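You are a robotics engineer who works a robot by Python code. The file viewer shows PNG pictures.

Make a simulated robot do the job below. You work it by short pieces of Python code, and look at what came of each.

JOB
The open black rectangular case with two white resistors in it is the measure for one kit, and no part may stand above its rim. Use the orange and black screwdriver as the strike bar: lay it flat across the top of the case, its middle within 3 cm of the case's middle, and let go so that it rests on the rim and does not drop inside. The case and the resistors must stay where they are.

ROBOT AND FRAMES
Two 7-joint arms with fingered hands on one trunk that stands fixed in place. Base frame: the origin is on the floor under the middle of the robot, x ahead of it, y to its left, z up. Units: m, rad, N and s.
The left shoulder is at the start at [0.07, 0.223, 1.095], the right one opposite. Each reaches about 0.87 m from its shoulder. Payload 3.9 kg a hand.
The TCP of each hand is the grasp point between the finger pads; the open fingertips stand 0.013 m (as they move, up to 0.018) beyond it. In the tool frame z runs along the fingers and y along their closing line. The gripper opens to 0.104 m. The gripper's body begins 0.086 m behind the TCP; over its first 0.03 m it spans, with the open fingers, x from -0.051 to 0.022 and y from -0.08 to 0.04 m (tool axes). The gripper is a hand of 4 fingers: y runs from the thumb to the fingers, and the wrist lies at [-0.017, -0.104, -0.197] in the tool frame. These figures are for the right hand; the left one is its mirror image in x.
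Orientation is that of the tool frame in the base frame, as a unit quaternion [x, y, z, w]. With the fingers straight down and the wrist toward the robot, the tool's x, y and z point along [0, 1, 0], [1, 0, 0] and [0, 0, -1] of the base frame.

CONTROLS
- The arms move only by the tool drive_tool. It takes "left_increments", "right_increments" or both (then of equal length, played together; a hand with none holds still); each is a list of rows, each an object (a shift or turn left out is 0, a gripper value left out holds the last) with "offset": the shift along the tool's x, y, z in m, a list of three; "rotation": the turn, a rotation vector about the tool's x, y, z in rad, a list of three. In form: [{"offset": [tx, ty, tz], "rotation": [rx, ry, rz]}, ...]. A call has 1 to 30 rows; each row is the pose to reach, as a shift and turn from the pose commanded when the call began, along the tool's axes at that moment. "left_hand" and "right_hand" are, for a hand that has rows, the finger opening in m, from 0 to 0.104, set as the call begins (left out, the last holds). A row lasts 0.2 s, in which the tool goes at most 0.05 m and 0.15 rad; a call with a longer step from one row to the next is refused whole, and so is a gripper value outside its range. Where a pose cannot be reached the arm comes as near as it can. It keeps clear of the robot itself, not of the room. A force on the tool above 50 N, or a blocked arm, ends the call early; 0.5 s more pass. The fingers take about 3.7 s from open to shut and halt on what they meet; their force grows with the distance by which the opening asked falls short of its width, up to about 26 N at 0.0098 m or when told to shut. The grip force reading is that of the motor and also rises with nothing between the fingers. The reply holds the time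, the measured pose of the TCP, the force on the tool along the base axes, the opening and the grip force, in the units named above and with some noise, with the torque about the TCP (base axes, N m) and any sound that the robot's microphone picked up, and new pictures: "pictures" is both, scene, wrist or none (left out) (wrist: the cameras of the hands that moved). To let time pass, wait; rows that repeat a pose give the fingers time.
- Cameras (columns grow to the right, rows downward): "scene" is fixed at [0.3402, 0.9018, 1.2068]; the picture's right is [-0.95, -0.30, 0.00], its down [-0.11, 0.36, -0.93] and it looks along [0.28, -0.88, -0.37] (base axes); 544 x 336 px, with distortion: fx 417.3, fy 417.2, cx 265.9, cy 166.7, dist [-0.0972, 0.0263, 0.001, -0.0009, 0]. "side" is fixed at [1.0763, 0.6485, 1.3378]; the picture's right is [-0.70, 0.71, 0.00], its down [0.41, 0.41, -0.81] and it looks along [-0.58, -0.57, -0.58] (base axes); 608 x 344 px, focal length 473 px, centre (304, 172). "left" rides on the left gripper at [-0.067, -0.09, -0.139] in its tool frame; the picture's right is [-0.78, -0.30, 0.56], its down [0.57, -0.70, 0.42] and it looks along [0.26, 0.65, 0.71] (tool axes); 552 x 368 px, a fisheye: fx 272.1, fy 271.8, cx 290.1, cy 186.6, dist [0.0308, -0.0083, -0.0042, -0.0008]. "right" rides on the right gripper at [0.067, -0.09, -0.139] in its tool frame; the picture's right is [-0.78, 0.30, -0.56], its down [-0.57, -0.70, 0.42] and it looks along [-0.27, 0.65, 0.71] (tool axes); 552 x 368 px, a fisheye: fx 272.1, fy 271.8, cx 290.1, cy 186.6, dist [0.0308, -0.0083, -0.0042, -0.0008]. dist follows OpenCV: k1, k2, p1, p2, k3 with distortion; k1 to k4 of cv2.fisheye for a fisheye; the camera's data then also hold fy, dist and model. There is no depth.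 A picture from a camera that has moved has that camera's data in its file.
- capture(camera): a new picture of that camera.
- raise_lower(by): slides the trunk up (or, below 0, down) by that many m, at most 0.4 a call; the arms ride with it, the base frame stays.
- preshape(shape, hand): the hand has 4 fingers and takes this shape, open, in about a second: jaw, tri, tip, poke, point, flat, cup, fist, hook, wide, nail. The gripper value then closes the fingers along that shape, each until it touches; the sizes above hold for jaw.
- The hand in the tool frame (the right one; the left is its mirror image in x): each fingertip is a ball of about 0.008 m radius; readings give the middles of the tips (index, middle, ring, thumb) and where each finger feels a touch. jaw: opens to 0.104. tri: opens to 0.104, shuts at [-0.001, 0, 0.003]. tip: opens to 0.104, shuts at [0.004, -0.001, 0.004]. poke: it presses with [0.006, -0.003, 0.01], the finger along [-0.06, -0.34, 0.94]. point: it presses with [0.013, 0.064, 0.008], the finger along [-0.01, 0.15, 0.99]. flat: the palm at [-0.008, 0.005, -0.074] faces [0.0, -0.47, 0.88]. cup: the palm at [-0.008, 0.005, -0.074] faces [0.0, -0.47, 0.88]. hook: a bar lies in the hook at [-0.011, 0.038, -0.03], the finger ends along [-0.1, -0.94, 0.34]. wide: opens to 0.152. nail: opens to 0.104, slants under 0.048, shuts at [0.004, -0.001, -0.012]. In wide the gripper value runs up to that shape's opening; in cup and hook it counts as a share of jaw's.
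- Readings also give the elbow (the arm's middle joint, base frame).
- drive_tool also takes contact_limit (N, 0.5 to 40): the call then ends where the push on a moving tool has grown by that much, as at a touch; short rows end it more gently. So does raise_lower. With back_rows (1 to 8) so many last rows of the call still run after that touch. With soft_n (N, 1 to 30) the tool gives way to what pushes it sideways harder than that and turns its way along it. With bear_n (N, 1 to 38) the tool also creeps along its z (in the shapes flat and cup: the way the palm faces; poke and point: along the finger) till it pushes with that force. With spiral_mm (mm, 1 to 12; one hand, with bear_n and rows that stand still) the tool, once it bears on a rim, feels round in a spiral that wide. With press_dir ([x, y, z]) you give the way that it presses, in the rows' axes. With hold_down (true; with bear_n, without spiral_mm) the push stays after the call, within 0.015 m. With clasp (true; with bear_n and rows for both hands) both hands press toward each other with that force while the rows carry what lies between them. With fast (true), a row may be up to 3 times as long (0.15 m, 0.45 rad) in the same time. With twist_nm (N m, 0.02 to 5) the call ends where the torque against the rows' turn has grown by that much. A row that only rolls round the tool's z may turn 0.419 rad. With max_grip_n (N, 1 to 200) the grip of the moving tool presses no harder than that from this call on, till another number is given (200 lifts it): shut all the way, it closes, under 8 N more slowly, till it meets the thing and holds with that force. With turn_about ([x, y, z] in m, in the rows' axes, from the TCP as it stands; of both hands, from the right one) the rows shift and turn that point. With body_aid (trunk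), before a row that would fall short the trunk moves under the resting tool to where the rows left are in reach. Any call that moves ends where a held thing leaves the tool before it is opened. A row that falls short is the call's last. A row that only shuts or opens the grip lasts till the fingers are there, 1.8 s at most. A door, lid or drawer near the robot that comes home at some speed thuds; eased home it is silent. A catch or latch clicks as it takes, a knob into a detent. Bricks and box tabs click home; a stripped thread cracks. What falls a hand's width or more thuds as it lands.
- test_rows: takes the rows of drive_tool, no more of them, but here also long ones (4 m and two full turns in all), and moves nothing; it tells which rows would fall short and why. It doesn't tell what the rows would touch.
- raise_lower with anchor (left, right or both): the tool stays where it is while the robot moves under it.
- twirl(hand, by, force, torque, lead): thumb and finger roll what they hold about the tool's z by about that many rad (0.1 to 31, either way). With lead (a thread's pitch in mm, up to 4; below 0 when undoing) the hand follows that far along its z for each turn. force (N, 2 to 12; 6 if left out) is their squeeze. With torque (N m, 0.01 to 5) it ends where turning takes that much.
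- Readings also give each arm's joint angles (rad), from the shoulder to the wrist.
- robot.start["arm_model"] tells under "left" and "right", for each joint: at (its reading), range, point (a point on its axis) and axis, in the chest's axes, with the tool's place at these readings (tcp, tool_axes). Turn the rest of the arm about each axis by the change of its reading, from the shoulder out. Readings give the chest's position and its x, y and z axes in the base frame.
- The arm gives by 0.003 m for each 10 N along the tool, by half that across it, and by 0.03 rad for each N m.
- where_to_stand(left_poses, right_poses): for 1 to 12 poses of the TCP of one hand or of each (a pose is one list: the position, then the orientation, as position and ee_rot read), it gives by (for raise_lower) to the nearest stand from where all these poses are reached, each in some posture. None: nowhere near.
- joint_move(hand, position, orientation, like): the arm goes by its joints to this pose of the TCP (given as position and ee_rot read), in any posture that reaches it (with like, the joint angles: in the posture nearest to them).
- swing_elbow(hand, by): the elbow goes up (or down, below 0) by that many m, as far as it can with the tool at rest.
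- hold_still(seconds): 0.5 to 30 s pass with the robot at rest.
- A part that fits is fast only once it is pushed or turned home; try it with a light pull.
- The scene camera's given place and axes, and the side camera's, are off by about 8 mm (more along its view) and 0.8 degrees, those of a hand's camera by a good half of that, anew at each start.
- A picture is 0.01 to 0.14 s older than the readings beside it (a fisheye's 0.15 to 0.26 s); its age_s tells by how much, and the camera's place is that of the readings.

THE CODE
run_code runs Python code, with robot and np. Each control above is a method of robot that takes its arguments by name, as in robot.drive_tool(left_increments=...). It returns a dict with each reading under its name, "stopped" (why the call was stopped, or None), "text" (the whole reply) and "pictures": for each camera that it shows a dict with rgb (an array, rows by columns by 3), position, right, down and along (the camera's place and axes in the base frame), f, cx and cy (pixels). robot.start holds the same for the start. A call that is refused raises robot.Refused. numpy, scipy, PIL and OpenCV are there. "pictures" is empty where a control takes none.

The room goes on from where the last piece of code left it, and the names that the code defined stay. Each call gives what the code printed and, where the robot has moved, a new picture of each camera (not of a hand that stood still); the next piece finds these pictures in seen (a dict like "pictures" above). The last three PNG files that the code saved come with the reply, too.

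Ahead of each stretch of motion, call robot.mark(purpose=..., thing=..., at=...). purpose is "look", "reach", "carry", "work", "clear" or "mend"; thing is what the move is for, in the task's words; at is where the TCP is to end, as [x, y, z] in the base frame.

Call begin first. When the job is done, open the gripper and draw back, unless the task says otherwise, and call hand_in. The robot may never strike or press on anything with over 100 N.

Request:
begin()

```text
The code runs in /workdir/runs/start0.
clock: 0.0
left_position: [0.4104, 0.4474, 1.0327]
left_ee_rot: [0.707, 0.707, 0.0, 0.0]
left_contact_force: [-0.9, 0.7, -0.5]
left_wrist_torque: [0.02, -0.03, 0.01]
left_gripper_width: 0.1037
left_grasp_force: 0.0
left_shape: jaw
left_fingertips: [[-0.012, 0.0588, 0.003], [0.0097, 0.0595, 0.0043], [0.0355, 0.0601, -0.0002], [0.0003, -0.0599, 0.0006]]
left_joint angles: [0.019, 0.953, 0.744, 2.314, 1.204, -1.906, 0.286]
left_elbow: [0.0953, 0.4686, 0.9429]
right_position: [0.6307, 0.0073, 0.967]
right_ee_rot: [0.708, 0.707, 0.0, 0.001]
right_contact_force: [-1.0, 0.2, -0.2]
right_wrist_torque: [-0.01, 0.0, 0.0]
right_gripper_width: 0.1036
right_grasp_force: 0.1
right_shape: jaw
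right_fingertips: [[0.0122, 0.0593, 0.0025], [-0.0108, 0.0598, 0.004], [-0.0348, 0.0588, 0.0003], [-0.0003, -0.0592, 0.0012]]
right_joint angles: [1.555, 0.749, -1.18, 1.429, -2.021, 1.351, -2.108]
right_elbow: [0.3626, -0.3115, 1.1507]
trunk travel left (down, up): [-0.548, 0.392]
chest position: [-0.0012, 0.0004, 1.0948]
chest axes: [[1.0, 0.0, -0.0002], [0.0, 1.0, -0.0001], [0.0002, 0.0001, 1.0]]
at 0 s; pictures: scene, right, left, side
```

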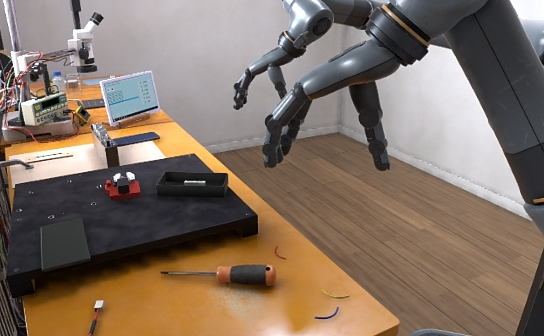

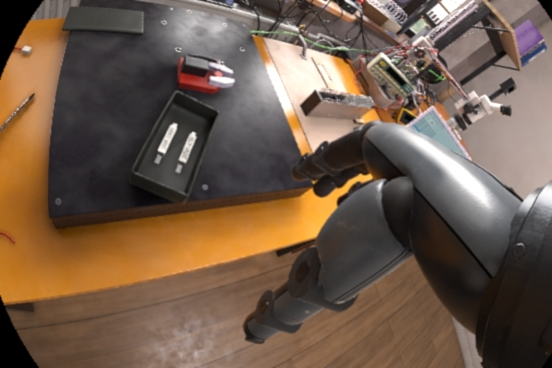

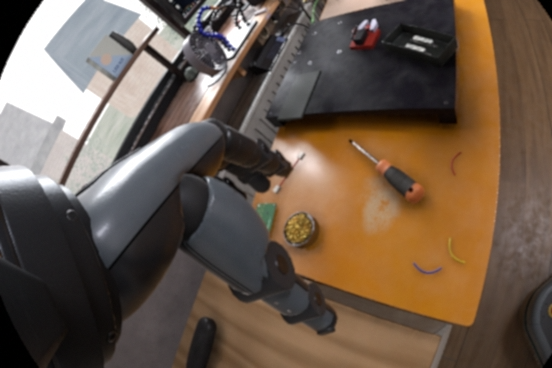

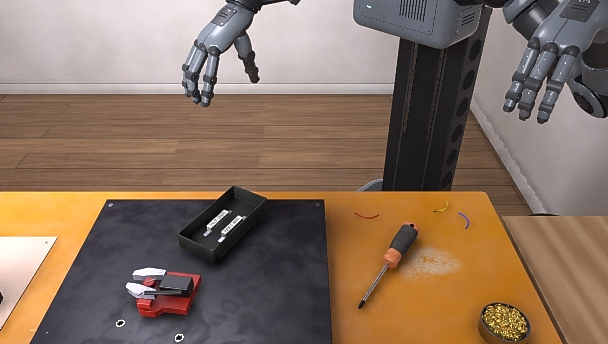

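```python
from PIL import Image
import cv2, json
S=robot.start
print(S.keys())
P=S['pictures']
for k,v in P.items():
    print(k,{a:b for a,b in v.items() if a!='rgb'})
    Image.fromarray(v['rgb']).save(f'{k}0.png')
def crop(p,box,s,name):
    im=Image.fromarray(p['rgb']).crop(box); im=im.resize((im.width*s,im.height*s),Image.BICUBIC); im.save(name)
crop(P['side'],(160,170,440,330),5,'a.png')
crop(P['scene'],(130,150,310,310),6,'b.png')
crop(P['left'],(330,0,490,220),5,'c.png')
print(S['arm_model'])
```

```text
dict_keys(['stopped', 'text', 'clock', 'left_position', 'left_ee_rot', 'left_contact_force', 'left_wrist_torque', 'left_gripper_width', 'left_grasp_force', 'left_shape', 'left_fingertips', 'left_joint angles', 'left_elbow', 'right_position', 'right_ee_rot', 'right_contact_force', 'right_wrist_torque', 'right_gripper_width', 'right_grasp_force', 'right_shape', 'right_fingertips', 'right_joint angles', 'right_elbow', 'trunk travel left (down, up)', 'chest position', 'chest axes', 'pictures', 'arm_model'])
scene {'position': array([0.3402, 0.9018, 1.2068]), 'right': array([-0.9532, -0.3024,  0.    ]), 'down': array([-0.113 ,  0.3563, -0.9275]), 'along': array([ 0.2805, -0.8841, -0.3738]), 'f': 417.3, 'cx': 265.9, 'cy': 166.7, 'fy': 417.2, 'dist': array([-0.0972,  0.0263,  0.001 , -0.0009,  0.    ]), 'model': 'radial', 'age_s': 0.071}
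right {'position': array([0.5423, 0.0749, 1.1079]), 'right': array([ 0.2966, -0.7757,  0.5569]), 'down': array([-0.7008, -0.5729, -0.4249]), 'along': array([ 0.6487, -0.2644, -0.7137]), 'f': 272.1, 'cx': 290.1, 'cy': 186.6, 'fy': 271.8, 'dist': array([ 0.0308, -0.0083, -0.0042, -0.0008]), 'model': 'fisheye', 'age_s': 0.158}
left {'position': array([0.3187, 0.3809, 1.171 ]), 'right': array([-0.2972, -0.7752, -0.5573]), 'down': array([-0.7015,  0.5733, -0.4233]), 'along': array([ 0.6476,  0.2652, -0.7143]), 'f': 272.1, 'cx': 290.1, 'cy': 186.6, 'fy': 271.8, 'dist': array([ 0.0308, -0.0083, -0.0042, -0.0008]), 'model': 'fisheye', 'age_s': 0.199}
side {'position': array([1.0763, 0.6485, 1.3378]), 'right': array([-0.703 ,  0.7112,  0.    ]), 'down': array([ 0.413 ,  0.4083, -0.8141]), 'along': array([-0.5789, -0.5723, -0.5808]), 'f': 472.6, 'cx': 304.0, 'cy': 172.0, 'age_s': 0.063}
{'left': {'at': [0.0199, 0.95278, 0.74281, 2.31431, 1.2041, -1.90625, 0.28606], 'range': [[-1.15192, 2.96706], [-0.40143, 2.56563], [-2.56563, 2.56563], [0.03491, 2.51327], [-2.86234, 2.86234], [-2.00713, 2.00713], [-3.00197, 3.00197]], 'point': [[0.0698, 0.1534, 0.0001], [0.0702, 0.2229, 0.0001], [0.0716, 0.2936, -0.0501], [0.0965, 0.4701, -0.1505], [0.1688, 0.4668, -0.0637], [0.3044, 0.464, 0.1341], [0.3376, 0.464, 0.0902]], 'axis': [[0.0, -0.9553, -0.2956], [0.9998, -0.0059, 0.0192], [-0.0159, -0.8151, 0.5791], [0.6852, -0.4307, -0.5874], [-0.5252, 0.2666, -0.8082], [-0.2254, -0.9593, -0.17], [-0.602, -0.0001, 0.7985]], 'slides': [False, False, False, False, False, False, False], 'tcp': [0.4089, 0.4473, -0.0624], 'tool_axes': [[0.0, 1.0, 0.0001], [1.0, 0.0, 0.0002], [0.0002, 0.0001, -1.0]]}, 'right': {'at': [1.55422, 0.74944, -1.18002, 1.42995, -2.02057, 1.35071, -2.10836], 'range': [[-1.15192,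 2.96706], [-0.40143, 2.56563], [-2.56563, 2.56563], [0.03491, 2.51327], [-2.86234, 2.86234], [-2.00713, 2.00713], [-3.00197, 3.00197]], 'point': [[0.0698, -0.1537, 0.0001], [0.0904, -0.2172, 0.0194], [0.1685, -0.2536, 0.0293], [0.3629, -0.3115, 0.0557], [0.4456, -0.2363, 0.0724], [0.5263, -0.0105, 0.0699], [0.5594, -0.0105, 0.026]], 'axis': [[0.0, -0.9554, 0.2954], [-0.0163, -0.2954, -0.9553], [0.9005, -0.4195, 0.1143], [-0.1504, -0.0539, 0.9872], [0.5304, 0.8383, 0.1265], [-0.686, 0.512, -0.517], [0.6019, 0.0001, -0.7985]], 'slides': [False, False, False, False, False, False, False], 'tcp': [0.6308, 0.0064, -0.1266], 'tool_axes': [[0.0, 1.0, 0.0001], [1.0, 0.0, 0.0001], [0.0001, 0.0001, -1.0]]}}
at 0 s; pictures: a.png, b.png, c.png
```

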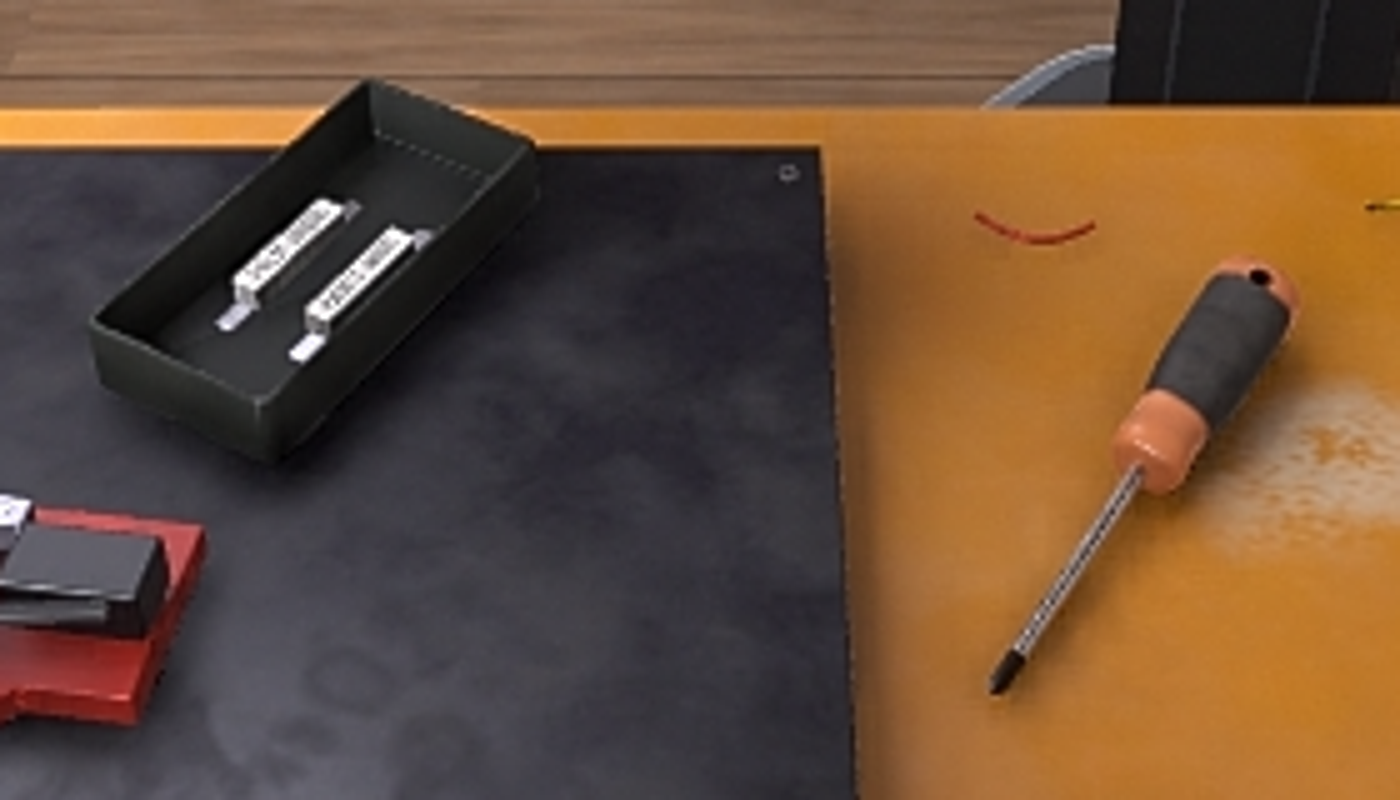

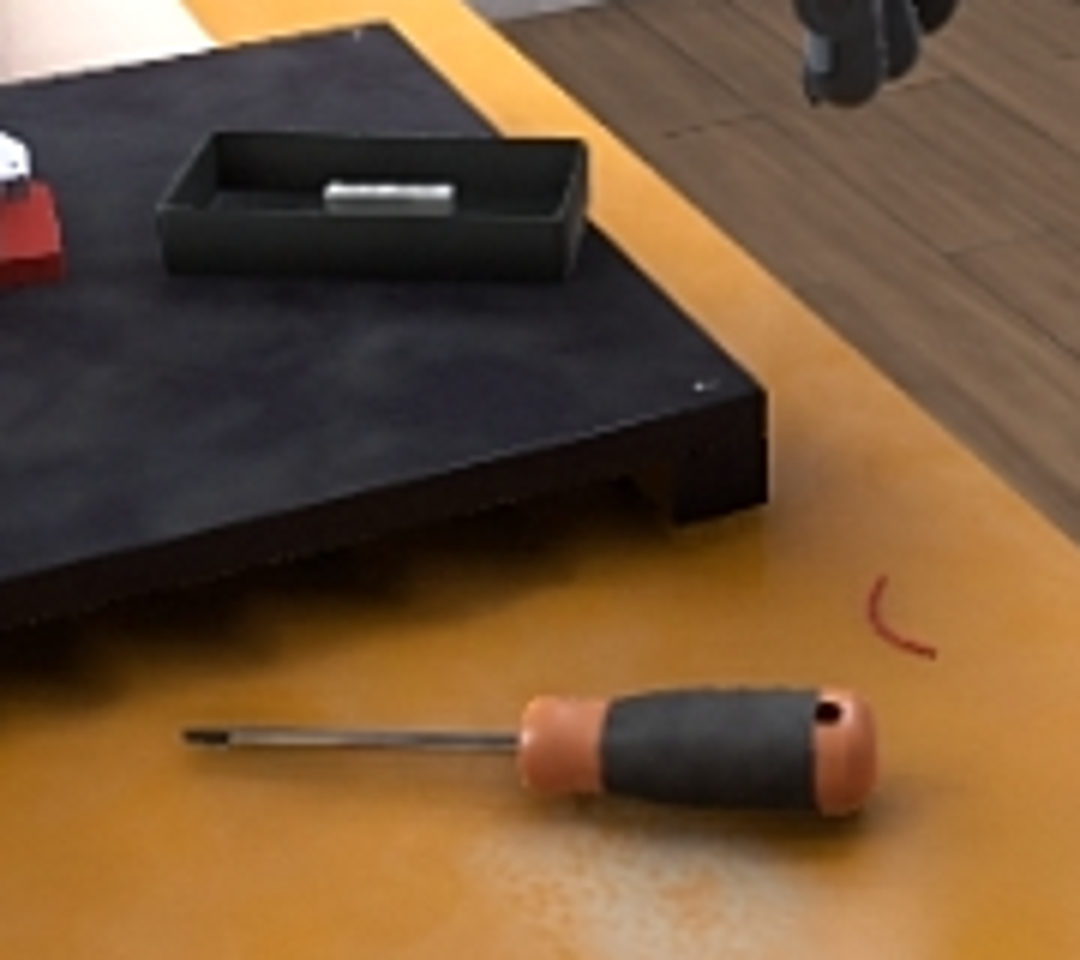

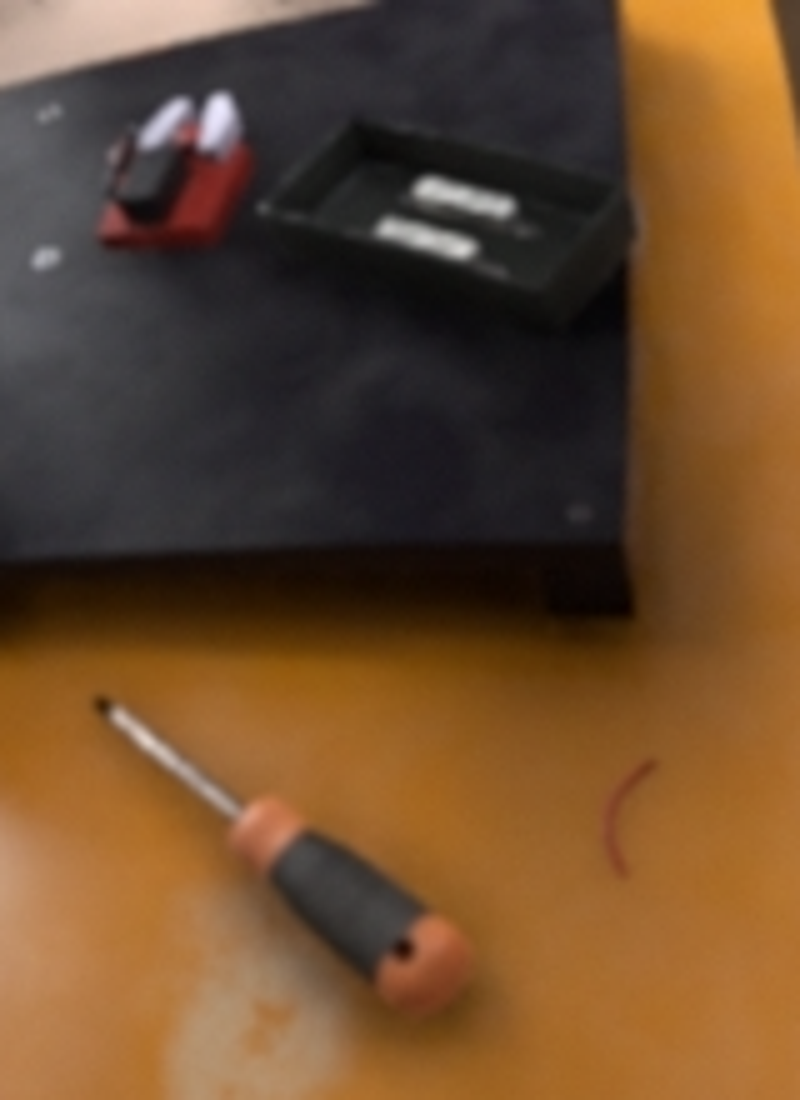

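```python
def avg(cam,n=8):
    ims=[]
    for i in range(n):
        r=robot.capture(camera=cam); p=r['pictures'][cam]; ims.append(p['rgb'].astype(float))
    p=dict(p); p['rgb']=np.clip(np.mean(ims,0)+.5,0,255).astype(np.uint8); return p
A={c:avg(c) for c in ['scene','side','left','right']}
def crop(p,box,s,name,g=1.0):
    a=(255*(p['rgb']/255.)**g).astype(np.uint8)
    im=Image.fromarray(a).crop(box); im=im.resize((im.width*s,im.height*s),Image.BICUBIC); im.save(name)
crop(A['right'],(110,70,240,220),7,'a.png',0.6)
crop(A['right'],(0,0,330,310),4,'b.png',0.7)
crop(A['left'],(340,0,480,130),8,'c.png',0.6)
for k in A: print(k,A[k]['position'],A[k]['along'])
```

```text
scene [0.3402 0.9018 1.2068] [ 0.2805 -0.8841 -0.3738]
side [1.0763 0.6485 1.3378] [-0.5789 -0.5723 -0.5808]
left [0.3187 0.3809 1.171 ] [ 0.6476  0.2652 -0.7143]
right [0.5423 0.0749 1.1079] [ 0.6487 -0.2644 -0.7137]
at 0 s; pictures: a.png, b.png, c.png
```

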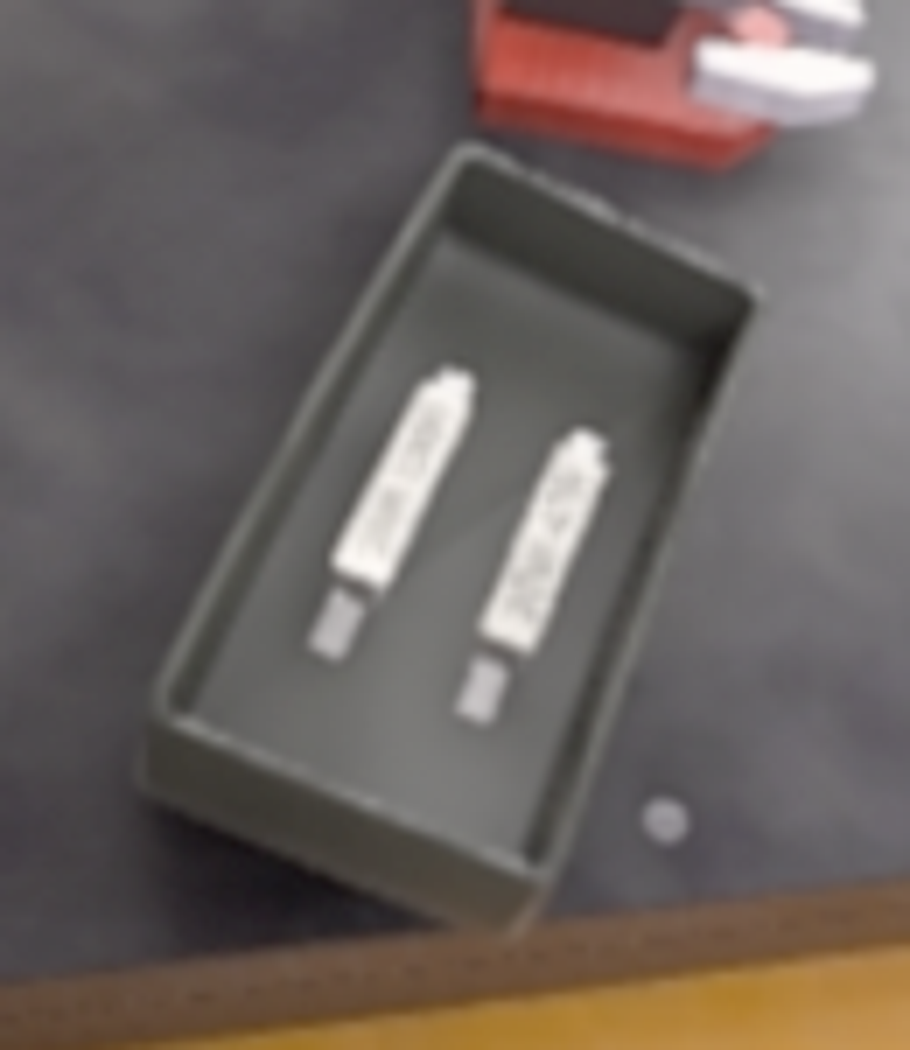

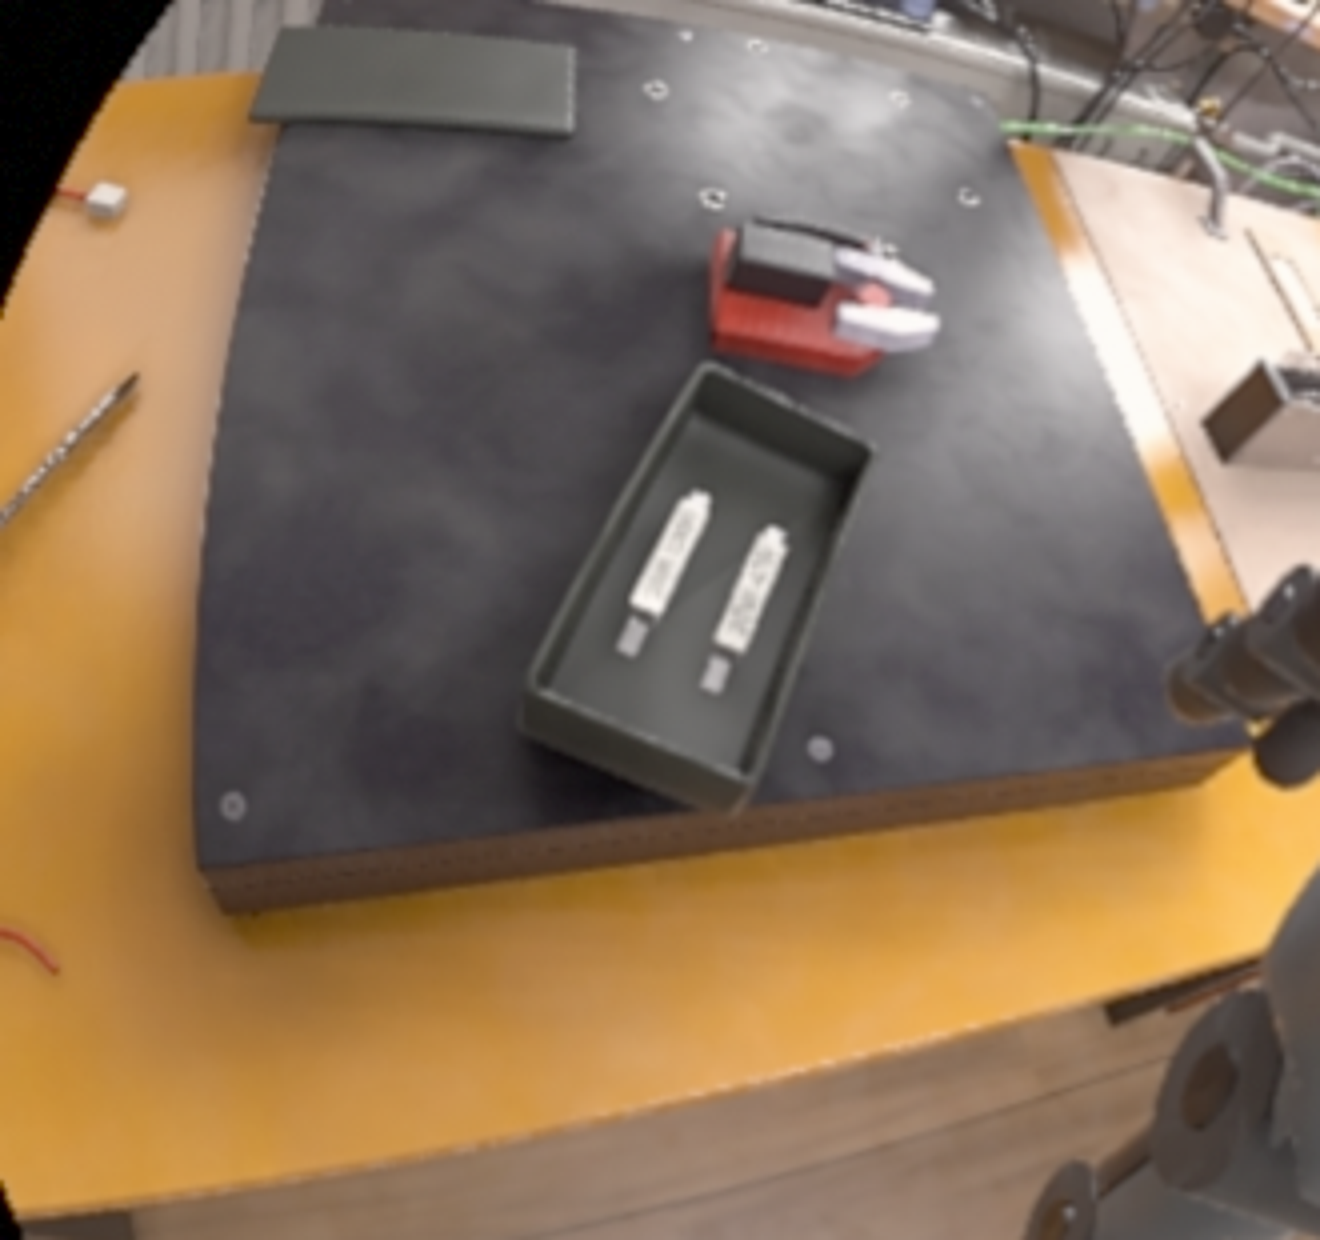

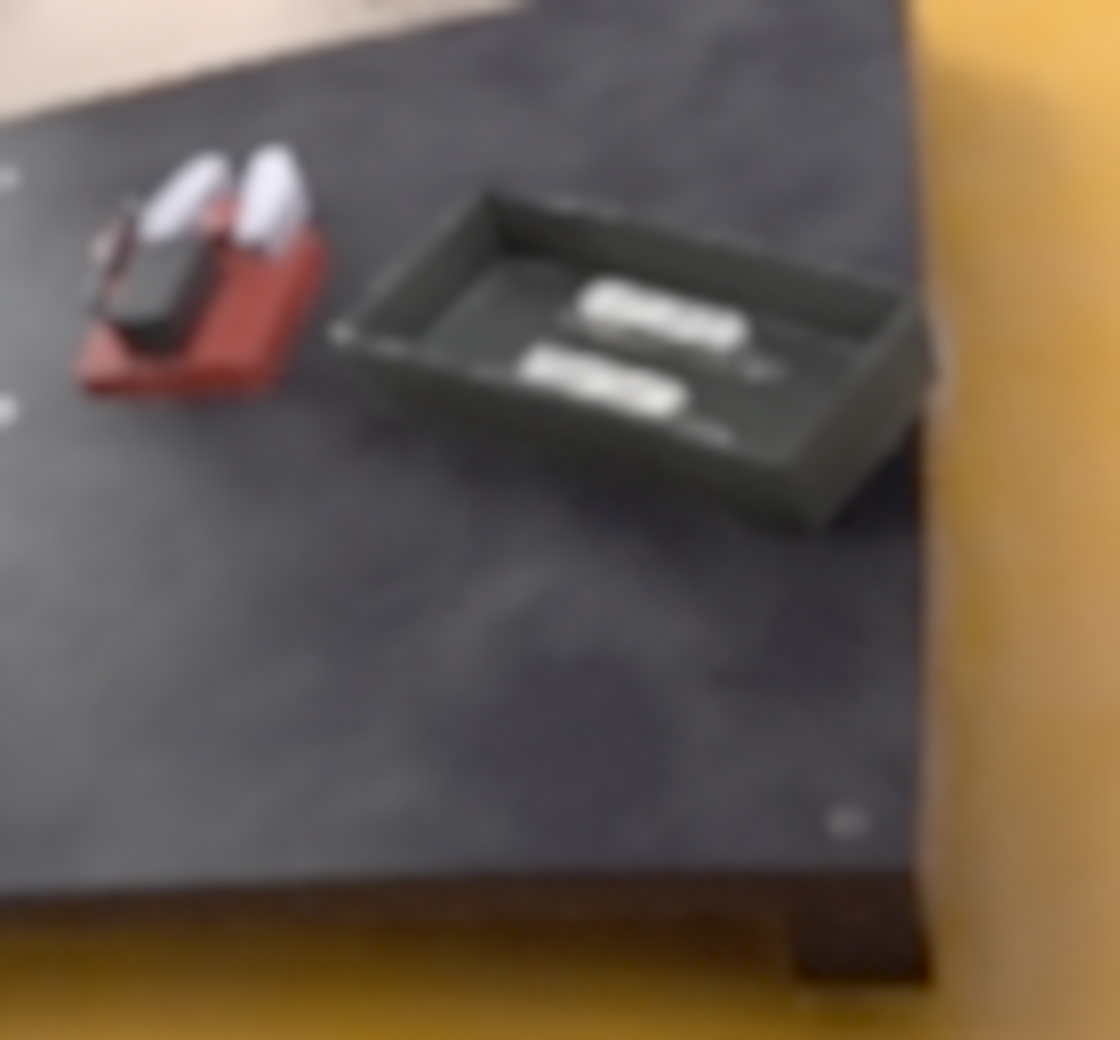

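```python
crop(A['side'],(90,170,350,344),5,'a.png',0.6)
crop(A['side'],(300,170,560,344),5,'b.png',0.8)
crop(A['scene'],(80,140,410,336),4,'c.png',0.6)
```

```text
at 0 s; pictures: a.png, b.png, c.png
```

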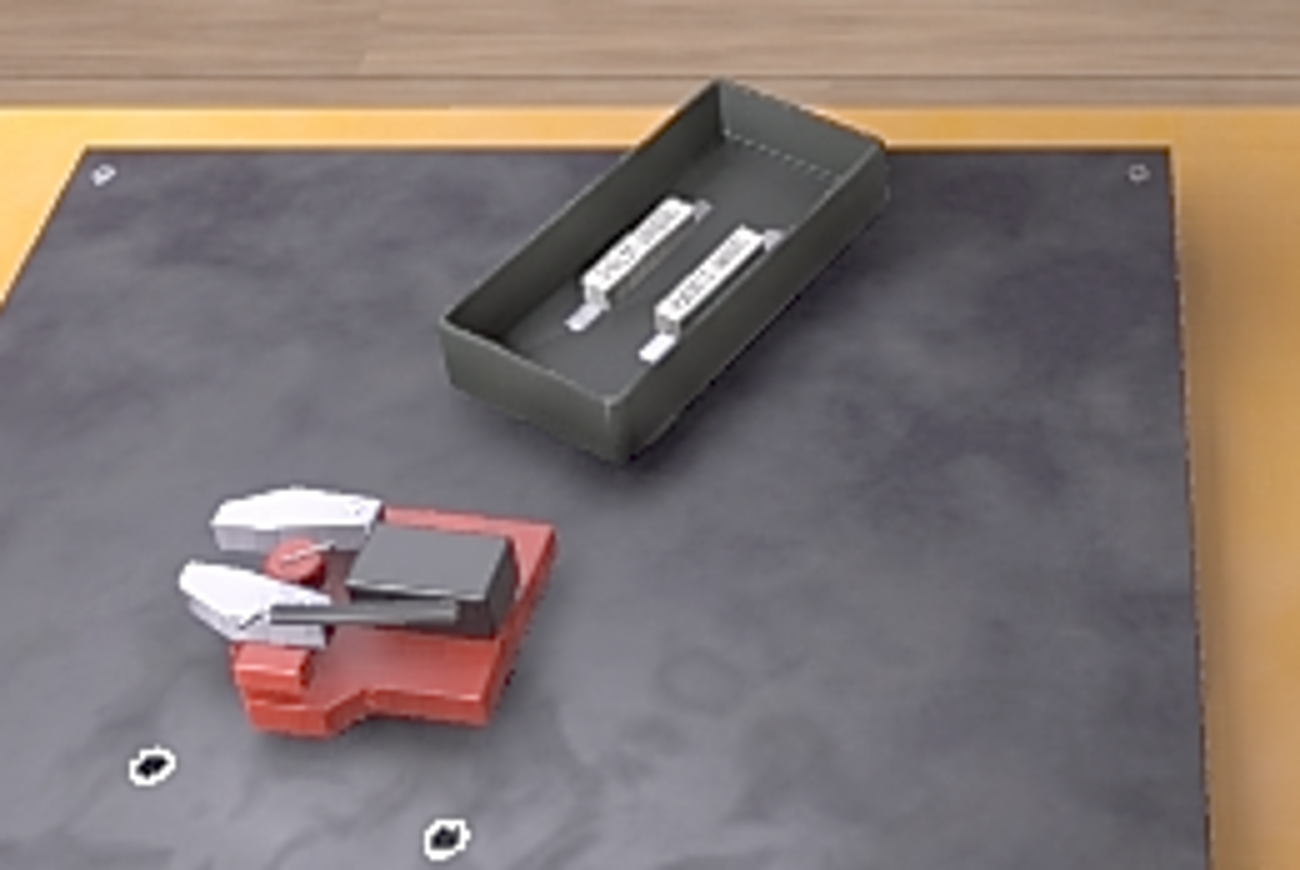

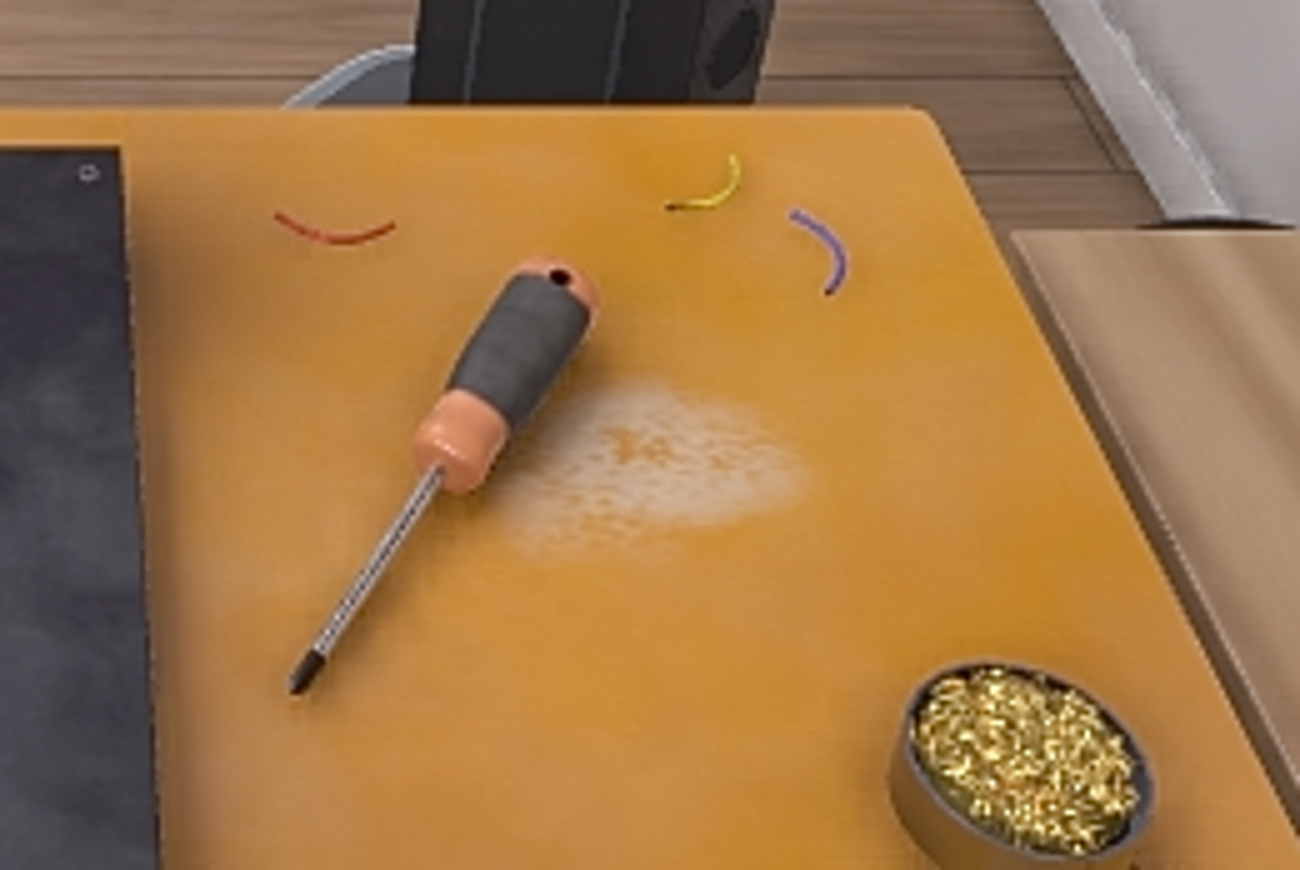

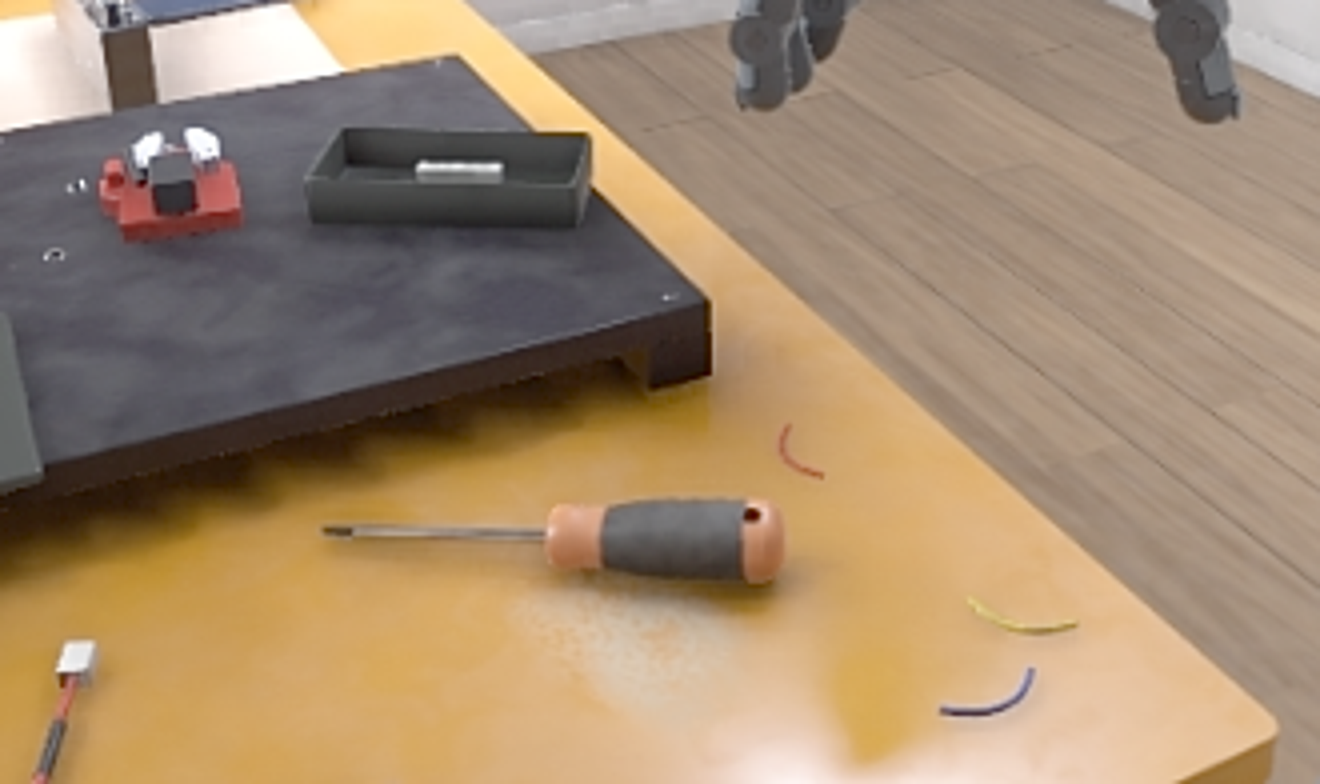

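```python
crop(A['left'],(260,110,510,340),5,'a.png',0.8)
crop(A['scene'],(145,160,245,210),12,'b.png',0.5)
crop(A['side'],(345,210,435,320),10,'c.png',0.8)
```

```text
at 0 s; pictures: a.png, b.png, c.png
```

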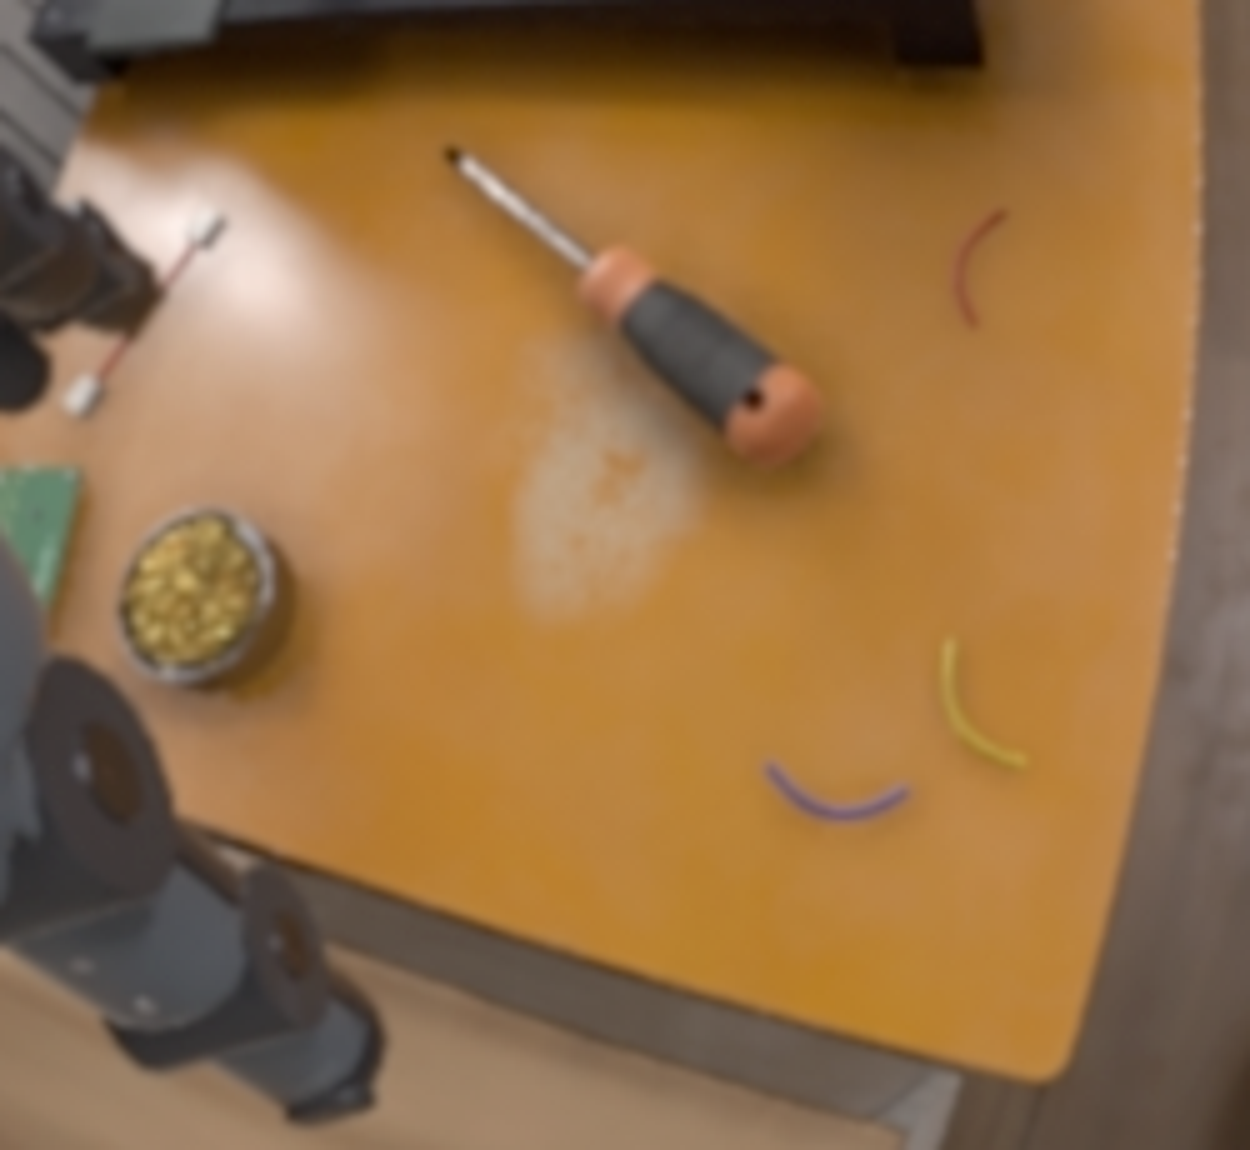

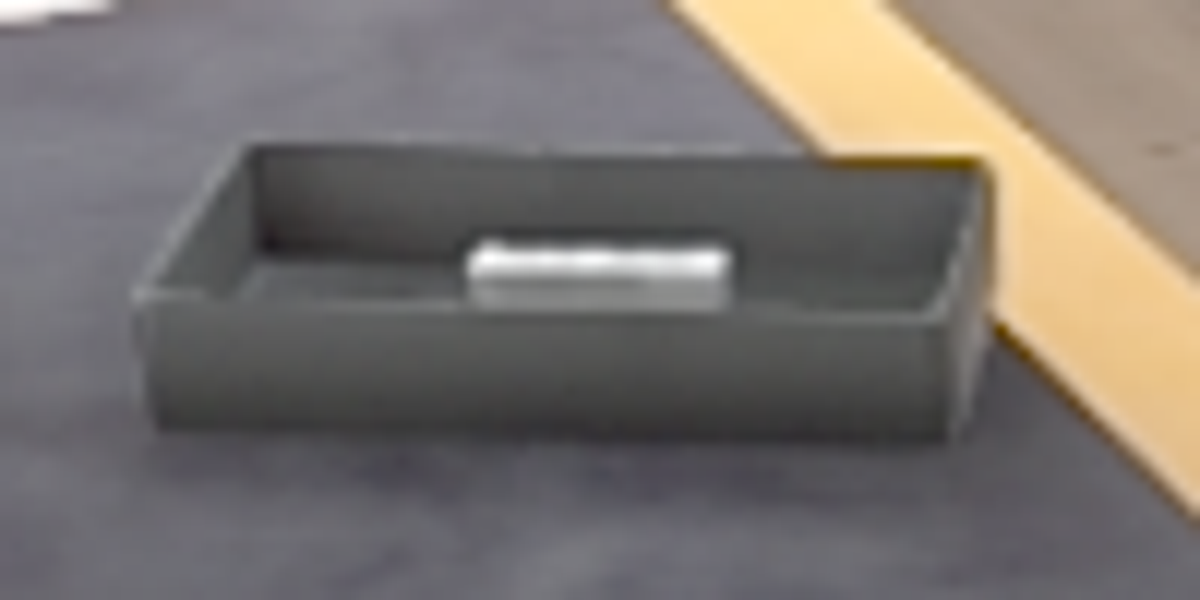

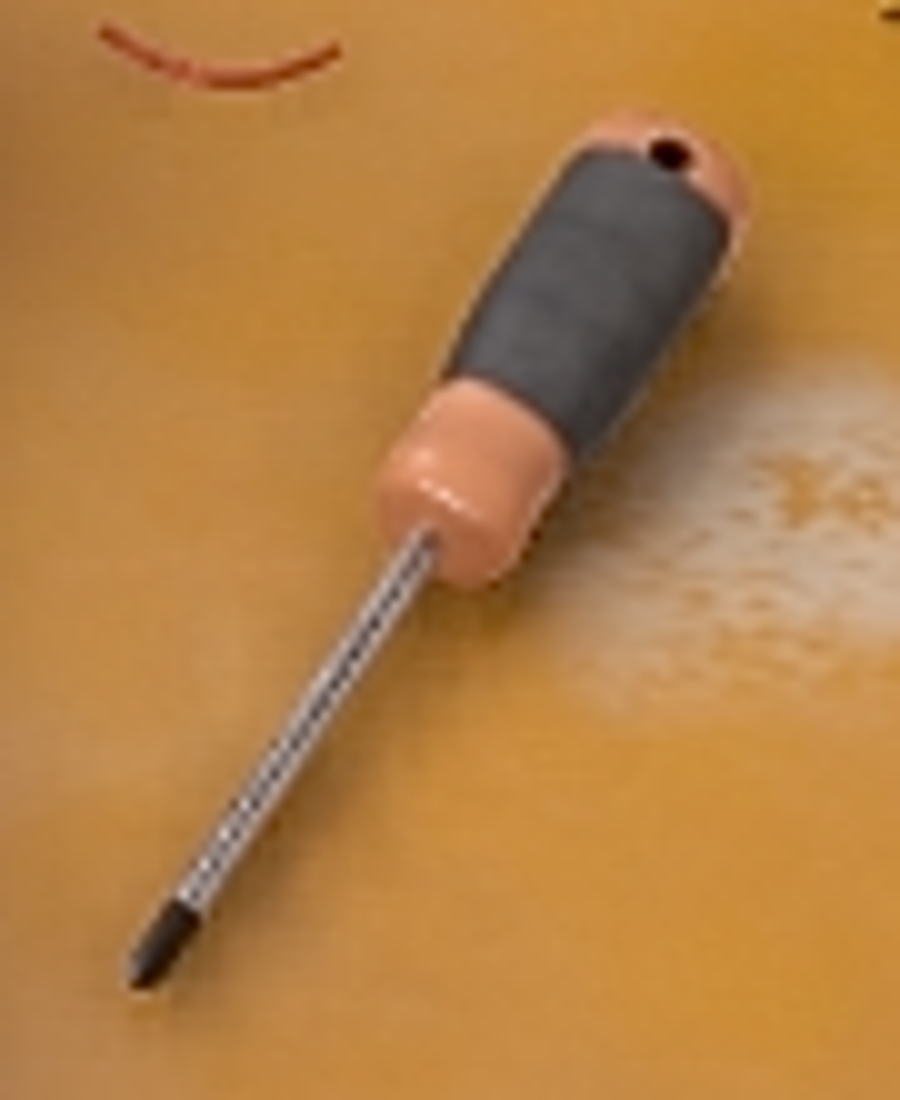

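```python
from scipy.spatial.transform import Rotation as Rot
from scipy.optimize import least_squares
np.set_printoptions(precision=4,suppress=True,linewidth=150)
def camR(p): return np.array([p['right'],p['down'],p['along']]).T
def proj(p,X,d=np.zeros(6)):
    R0=camR(p); R=R0@Rot.from_rotvec(d[3:]).as_matrix(); t=p['position']+R0@d[:3]
    Y=(np.atleast_2d(X)-t)@R
    x=Y[:,0]/Y[:,2]; y=Y[:,1]/Y[:,2]; m=p.get('model')
    if m=='fisheye':
        r=np.hypot(Y[:,0],Y[:,1]); th=np.arctan2(r,Y[:,2]); k=p['dist']
        td=th*(1+k[0]*th**2+k[1]*th**4+k[2]*th**6+k[3]*th**8); x=Y[:,0]/r*td; y=Y[:,1]/r*td
    elif m=='radial':
        k1,k2,p1,p2,k3=p['dist']; r2=x*x+y*y; f=1+k1*r2+k2*r2**2+k3*r2**3
        x,y=x*f+2*p1*x*y+p2*(r2+2*x*x), y*f+p1*(r2+2*y*y)+2*p2*x*y
    return np.c_[p['f']*x+p['cx'],p.get('fy',p['f'])*y+p['cy']]
def c_(x0,y0,s): return lambda u,v:(x0+u/s-.5,y0+v/s-.5)
s1=c_(90,170,5); s2=c_(300,170,5); s3=c_(345,210,10); e1=c_(145,160,12); e2=c_(80,140,4); r1=c_(110,70,7); r2=c_(0,0,4); l1=c_(340,0,8); l2=c_(260,110,5); l3=c_(330,0,5)
O={
'C1':dict(side=s1(610,404),scene=e1(135,293),right=r1(465,143),left=l1(337,333)),
'C2':dict(side=s1(440,322),scene=e1(250,142),right=r1(765,293),left=l1(488,188)),
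'C3':dict(side=s1(718,78),scene=e1(988,160),right=r1(548,885),left=l1(918,287)),
'C4':dict(side=s1(887,143),scene=e1(942,320),right=r1(155,712),left=l1(785,470)),
'C1b':dict(side=s1(620,466),scene=e1(155,430)),
'C4b':dict(scene=e1(952,440),right=r1(138,785),left=l1(812,535),side=s1(888,197)),
'pc':dict(side=s1(1170,148),scene=e2(710,299),right=r2(200,868),left=l1(917,872)),
'ps':dict(side=s1(1138,172),scene=e2(671,297),right=r2(232,805),left=l1(846,821)),
'pc2':dict(side=s1(86,148),scene=e2(461,55)),
'ps2':dict(side=s1(103,174),scene=e2(439,62)),
'foot':dict(scene=e2(712,374),right=r2(226,914),left=l1(932,983)),
'h1':dict(side=s1(446,838),scene=e2(53,255),right=r2(712,197),left=l3(45,258)),
'h2':dict(side=s1(151,765),scene=e2(77,186),right=r2(884,248),left=l3(50,112)),
'rA':dict(side=s2(277,215),scene=e2(790,425),right=r2(57,972),left=l2(1005,212)),
'rB':dict(side=s2(395,226),scene=e2(824,476),left=l2(977,326)),
'yA':dict(side=s2(667,208),scene=e2(970,598),left=l2(950,638)),
'yB':dict(side=s2(733,155),scene=e2(1078,624),left=l2(1026,763)),
'bA':dict(side=s2(793,213),scene=e2(1032,668),left=l2(908,791)),
'bB':dict(side=s2(828,294),scene=e2(941,710),left=l2(768,765)),
'tip':dict(side=s2(294,692),scene=e2(322,531),right=r2(138,374),left=l2(447,150)),
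'hole':dict(side=s2(560,276),scene=e2(752,514),left=l2(753,399)),
'junc':dict(side=s3(430,537),scene=e2(546,535)),
'conn':dict(scene=e2(77,661),right=r2(106,200),left=l2(206,230)),
}
cams=['scene','side','left','right']
def BA(O,PIC,camof,extra=None):
    names=list(O)
    def res(x):
        D={c:x[6*i:6*i+6] for i,c in enumerate(cams)}; X=dict(zip(names,x[24:].reshape(-1,3))); r=[]
        for c in cams:
            sp,sr=(0.005,0.008) if c in('scene','side') else (0.003,0.005)
            r+=list(D[c][:3]/(sp*np.array([1,1,1.5])))+list(D[c][3:]/sr)
        for n in names:
            for c,uv in O[n].items(): r+=list((proj(PIC[c],X[n],D[camof(c)])[0]-uv)/0.5)
        for g in (['C1','C2','C3','C4'],['pc','ps','pc2','ps2','h1','h2','C1b','C4b'],['rA','rB','yA','yB','bA','bB']):
            z=np.array([X[n][2] for n in g]); r+=list((z-z.mean())/0.0007)
        return np.array(r)
    x0=np.r_[np.zeros(24),np.tile([0.6,0.2,0.85],len(names))]
    s=least_squares(res,x0,loss='soft_l1'); x=s.x
    cov=np.linalg.inv(s.jac.T@s.jac); sd=np.sqrt(np.diag(cov))
    D={c:x[6*i:6*i+6] for i,c in enumerate(cams)}; X=dict(zip(names,x[24:].reshape(-1,3)))
    for c in cams: print(c,D[c])
    for i,n in enumerate(names): print(n,X[n],sd[24+3*i:27+3*i],{c:np.round(np.linalg.norm(proj(PIC[c],X[n],D[camof(c)])[0]-uv),1).item() for c,uv in O[n].items()})
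    return D,X
D,X=BA(O,A,lambda c:c)
for a,b in (('C1','C2'),('C2','C3'),('C3','C4'),('C4','C1'),('tip','junc'),('tip','hole')):
    v=X[a]-X[b]; print(a,b,np.linalg.norm(v),np.degrees(np.arctan2(v[1],v[0])))
```

```text
scene [-0.0022  0.0017  0.009  -0.0079  0.0043  0.0006]
side [-0.0029  0.0027 -0.0009 -0.0014 -0.0032 -0.0008]
left [-0.0016 -0.0009 -0.005  -0.0128 -0.0022 -0.0006]
right [-0.0014  0.0017 -0.0022 -0.0027  0.0009 -0.0038]
C1 [0.8154 0.187  0.8237] [0.0038 0.003  0.0038] {'side': 0.2, 'scene': 0.5, 'right': 0.2, 'left': 0.4}
C2 [0.8317 0.1184 0.8236] [0.0039 0.0032 0.0039] {'side': 0.3, 'scene': 0.3, 'right': 0.3, 'left': 0.4}
C3 [0.6912 0.0811 0.8237] [0.0034 0.0033 0.0039] {'side': 0.2, 'scene': 0.6, 'right': 0.8, 'left': 1.1}
C4 [0.673  0.1502 0.8232] [0.0033 0.003  0.0039] {'side': 0.6, 'scene': 0.1, 'right': 0.7, 'left': 1.2}
C1b [0.8153 0.1864 0.7969] [0.0038 0.0032 0.004 ] {'side': 0.1, 'scene': 0.2}
C4b [0.6724 0.1496 0.7981] [0.0032 0.003  0.004 ] {'scene': 0.5, 'right': 0.4, 'left': 1.1, 'side': 0.1}
pc [0.5797 0.1993 0.7959] [0.003  0.0028 0.004 ] {'side': 0.3, 'scene': 0.4, 'right': 0.4, 'left': 0.9}
ps [0.5994 0.2029 0.797 ] [0.003  0.0028 0.0039] {'side': 0.4, 'scene': 0.4, 'right': 0.1, 'left': 0.0}
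pc2 [ 0.8577 -0.0799  0.7966] [0.0045 0.005  0.0041] {'side': 0.3, 'scene': 0.7}
ps2 [ 0.8616 -0.0595  0.7972] [0.0044 0.0047 0.0041] {'side': 0.3, 'scene': 0.3}
foot [0.5799 0.1994 0.7531] [0.003  0.0029 0.0043] {'scene': 0.2, 'right': 0.2, 'left': 0.6}
h1 [0.9274 0.2624 0.7968] [0.0043 0.0031 0.004 ] {'side': 0.1, 'scene': 0.1, 'right': 0.3, 'left': 0.1}
h2 [0.9714 0.1874 0.7979] [0.0047 0.0033 0.0041] {'side': 0.3, 'scene': 0.4, 'right': 0.6, 'left': 15.5}
rA [0.5283 0.2343 0.7534] [0.003  0.0028 0.0042] {'side': 0.1, 'scene': 0.2, 'right': 0.1, 'left': 0.1}
rB [0.5016 0.2694 0.7532] [0.003  0.0028 0.0042] {'side': 0.2, 'scene': 0.1, 'left': 0.3}
yA [0.4215 0.3369 0.7536] [0.0031 0.0027 0.0042] {'side': 0.1, 'scene': 0.2, 'left': 0.2}
yB [0.3764 0.3385 0.7533] [0.0032 0.0027 0.0042] {'side': 0.5, 'scene': 0.6, 'left': 0.2}
bA [0.3899 0.3722 0.7535] [0.0032 0.0027 0.0042] {'side': 0.1, 'scene': 0.3, 'left': 0.2}
bB [0.4203 0.4045 0.7531] [0.0031 0.0028 0.0042] {'side': 0.3, 'scene': 0.3, 'left': 0.1}
tip [0.6983 0.3819 0.7574] [0.0032 0.0029 0.0041] {'side': 0.2, 'scene': 0.2, 'right': 0.5, 'left': 0.4}
hole [0.5129 0.3469 0.7836] [0.0029 0.0027 0.004 ] {'side': 0.2, 'scene': 0.1, 'left': 0.2}
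junc [0.5997 0.3623 0.7643] [0.003  0.0028 0.0041] {'side': 0.2, 'scene': 0.2}
conn [0.7466 0.4877 0.7573] [0.0036 0.0033 0.0042] {'scene': 0.1, 'right': 0.3, 'left': 0.5}
C1 C2 0.07053542582011857 103.34765440651363
C2 C3 0.14532735150845327 14.889519900120412
C3 C4 0.07152361453199585 -75.25375359495123
C4 C1 0.1470505344455088 -165.50470007501676
tip junc 0.10077655396129119 11.276174916202478
tip hole 0.1905314373147388 10.697151964062343
at 0 s; pictures: none, as the robot has not moved
```

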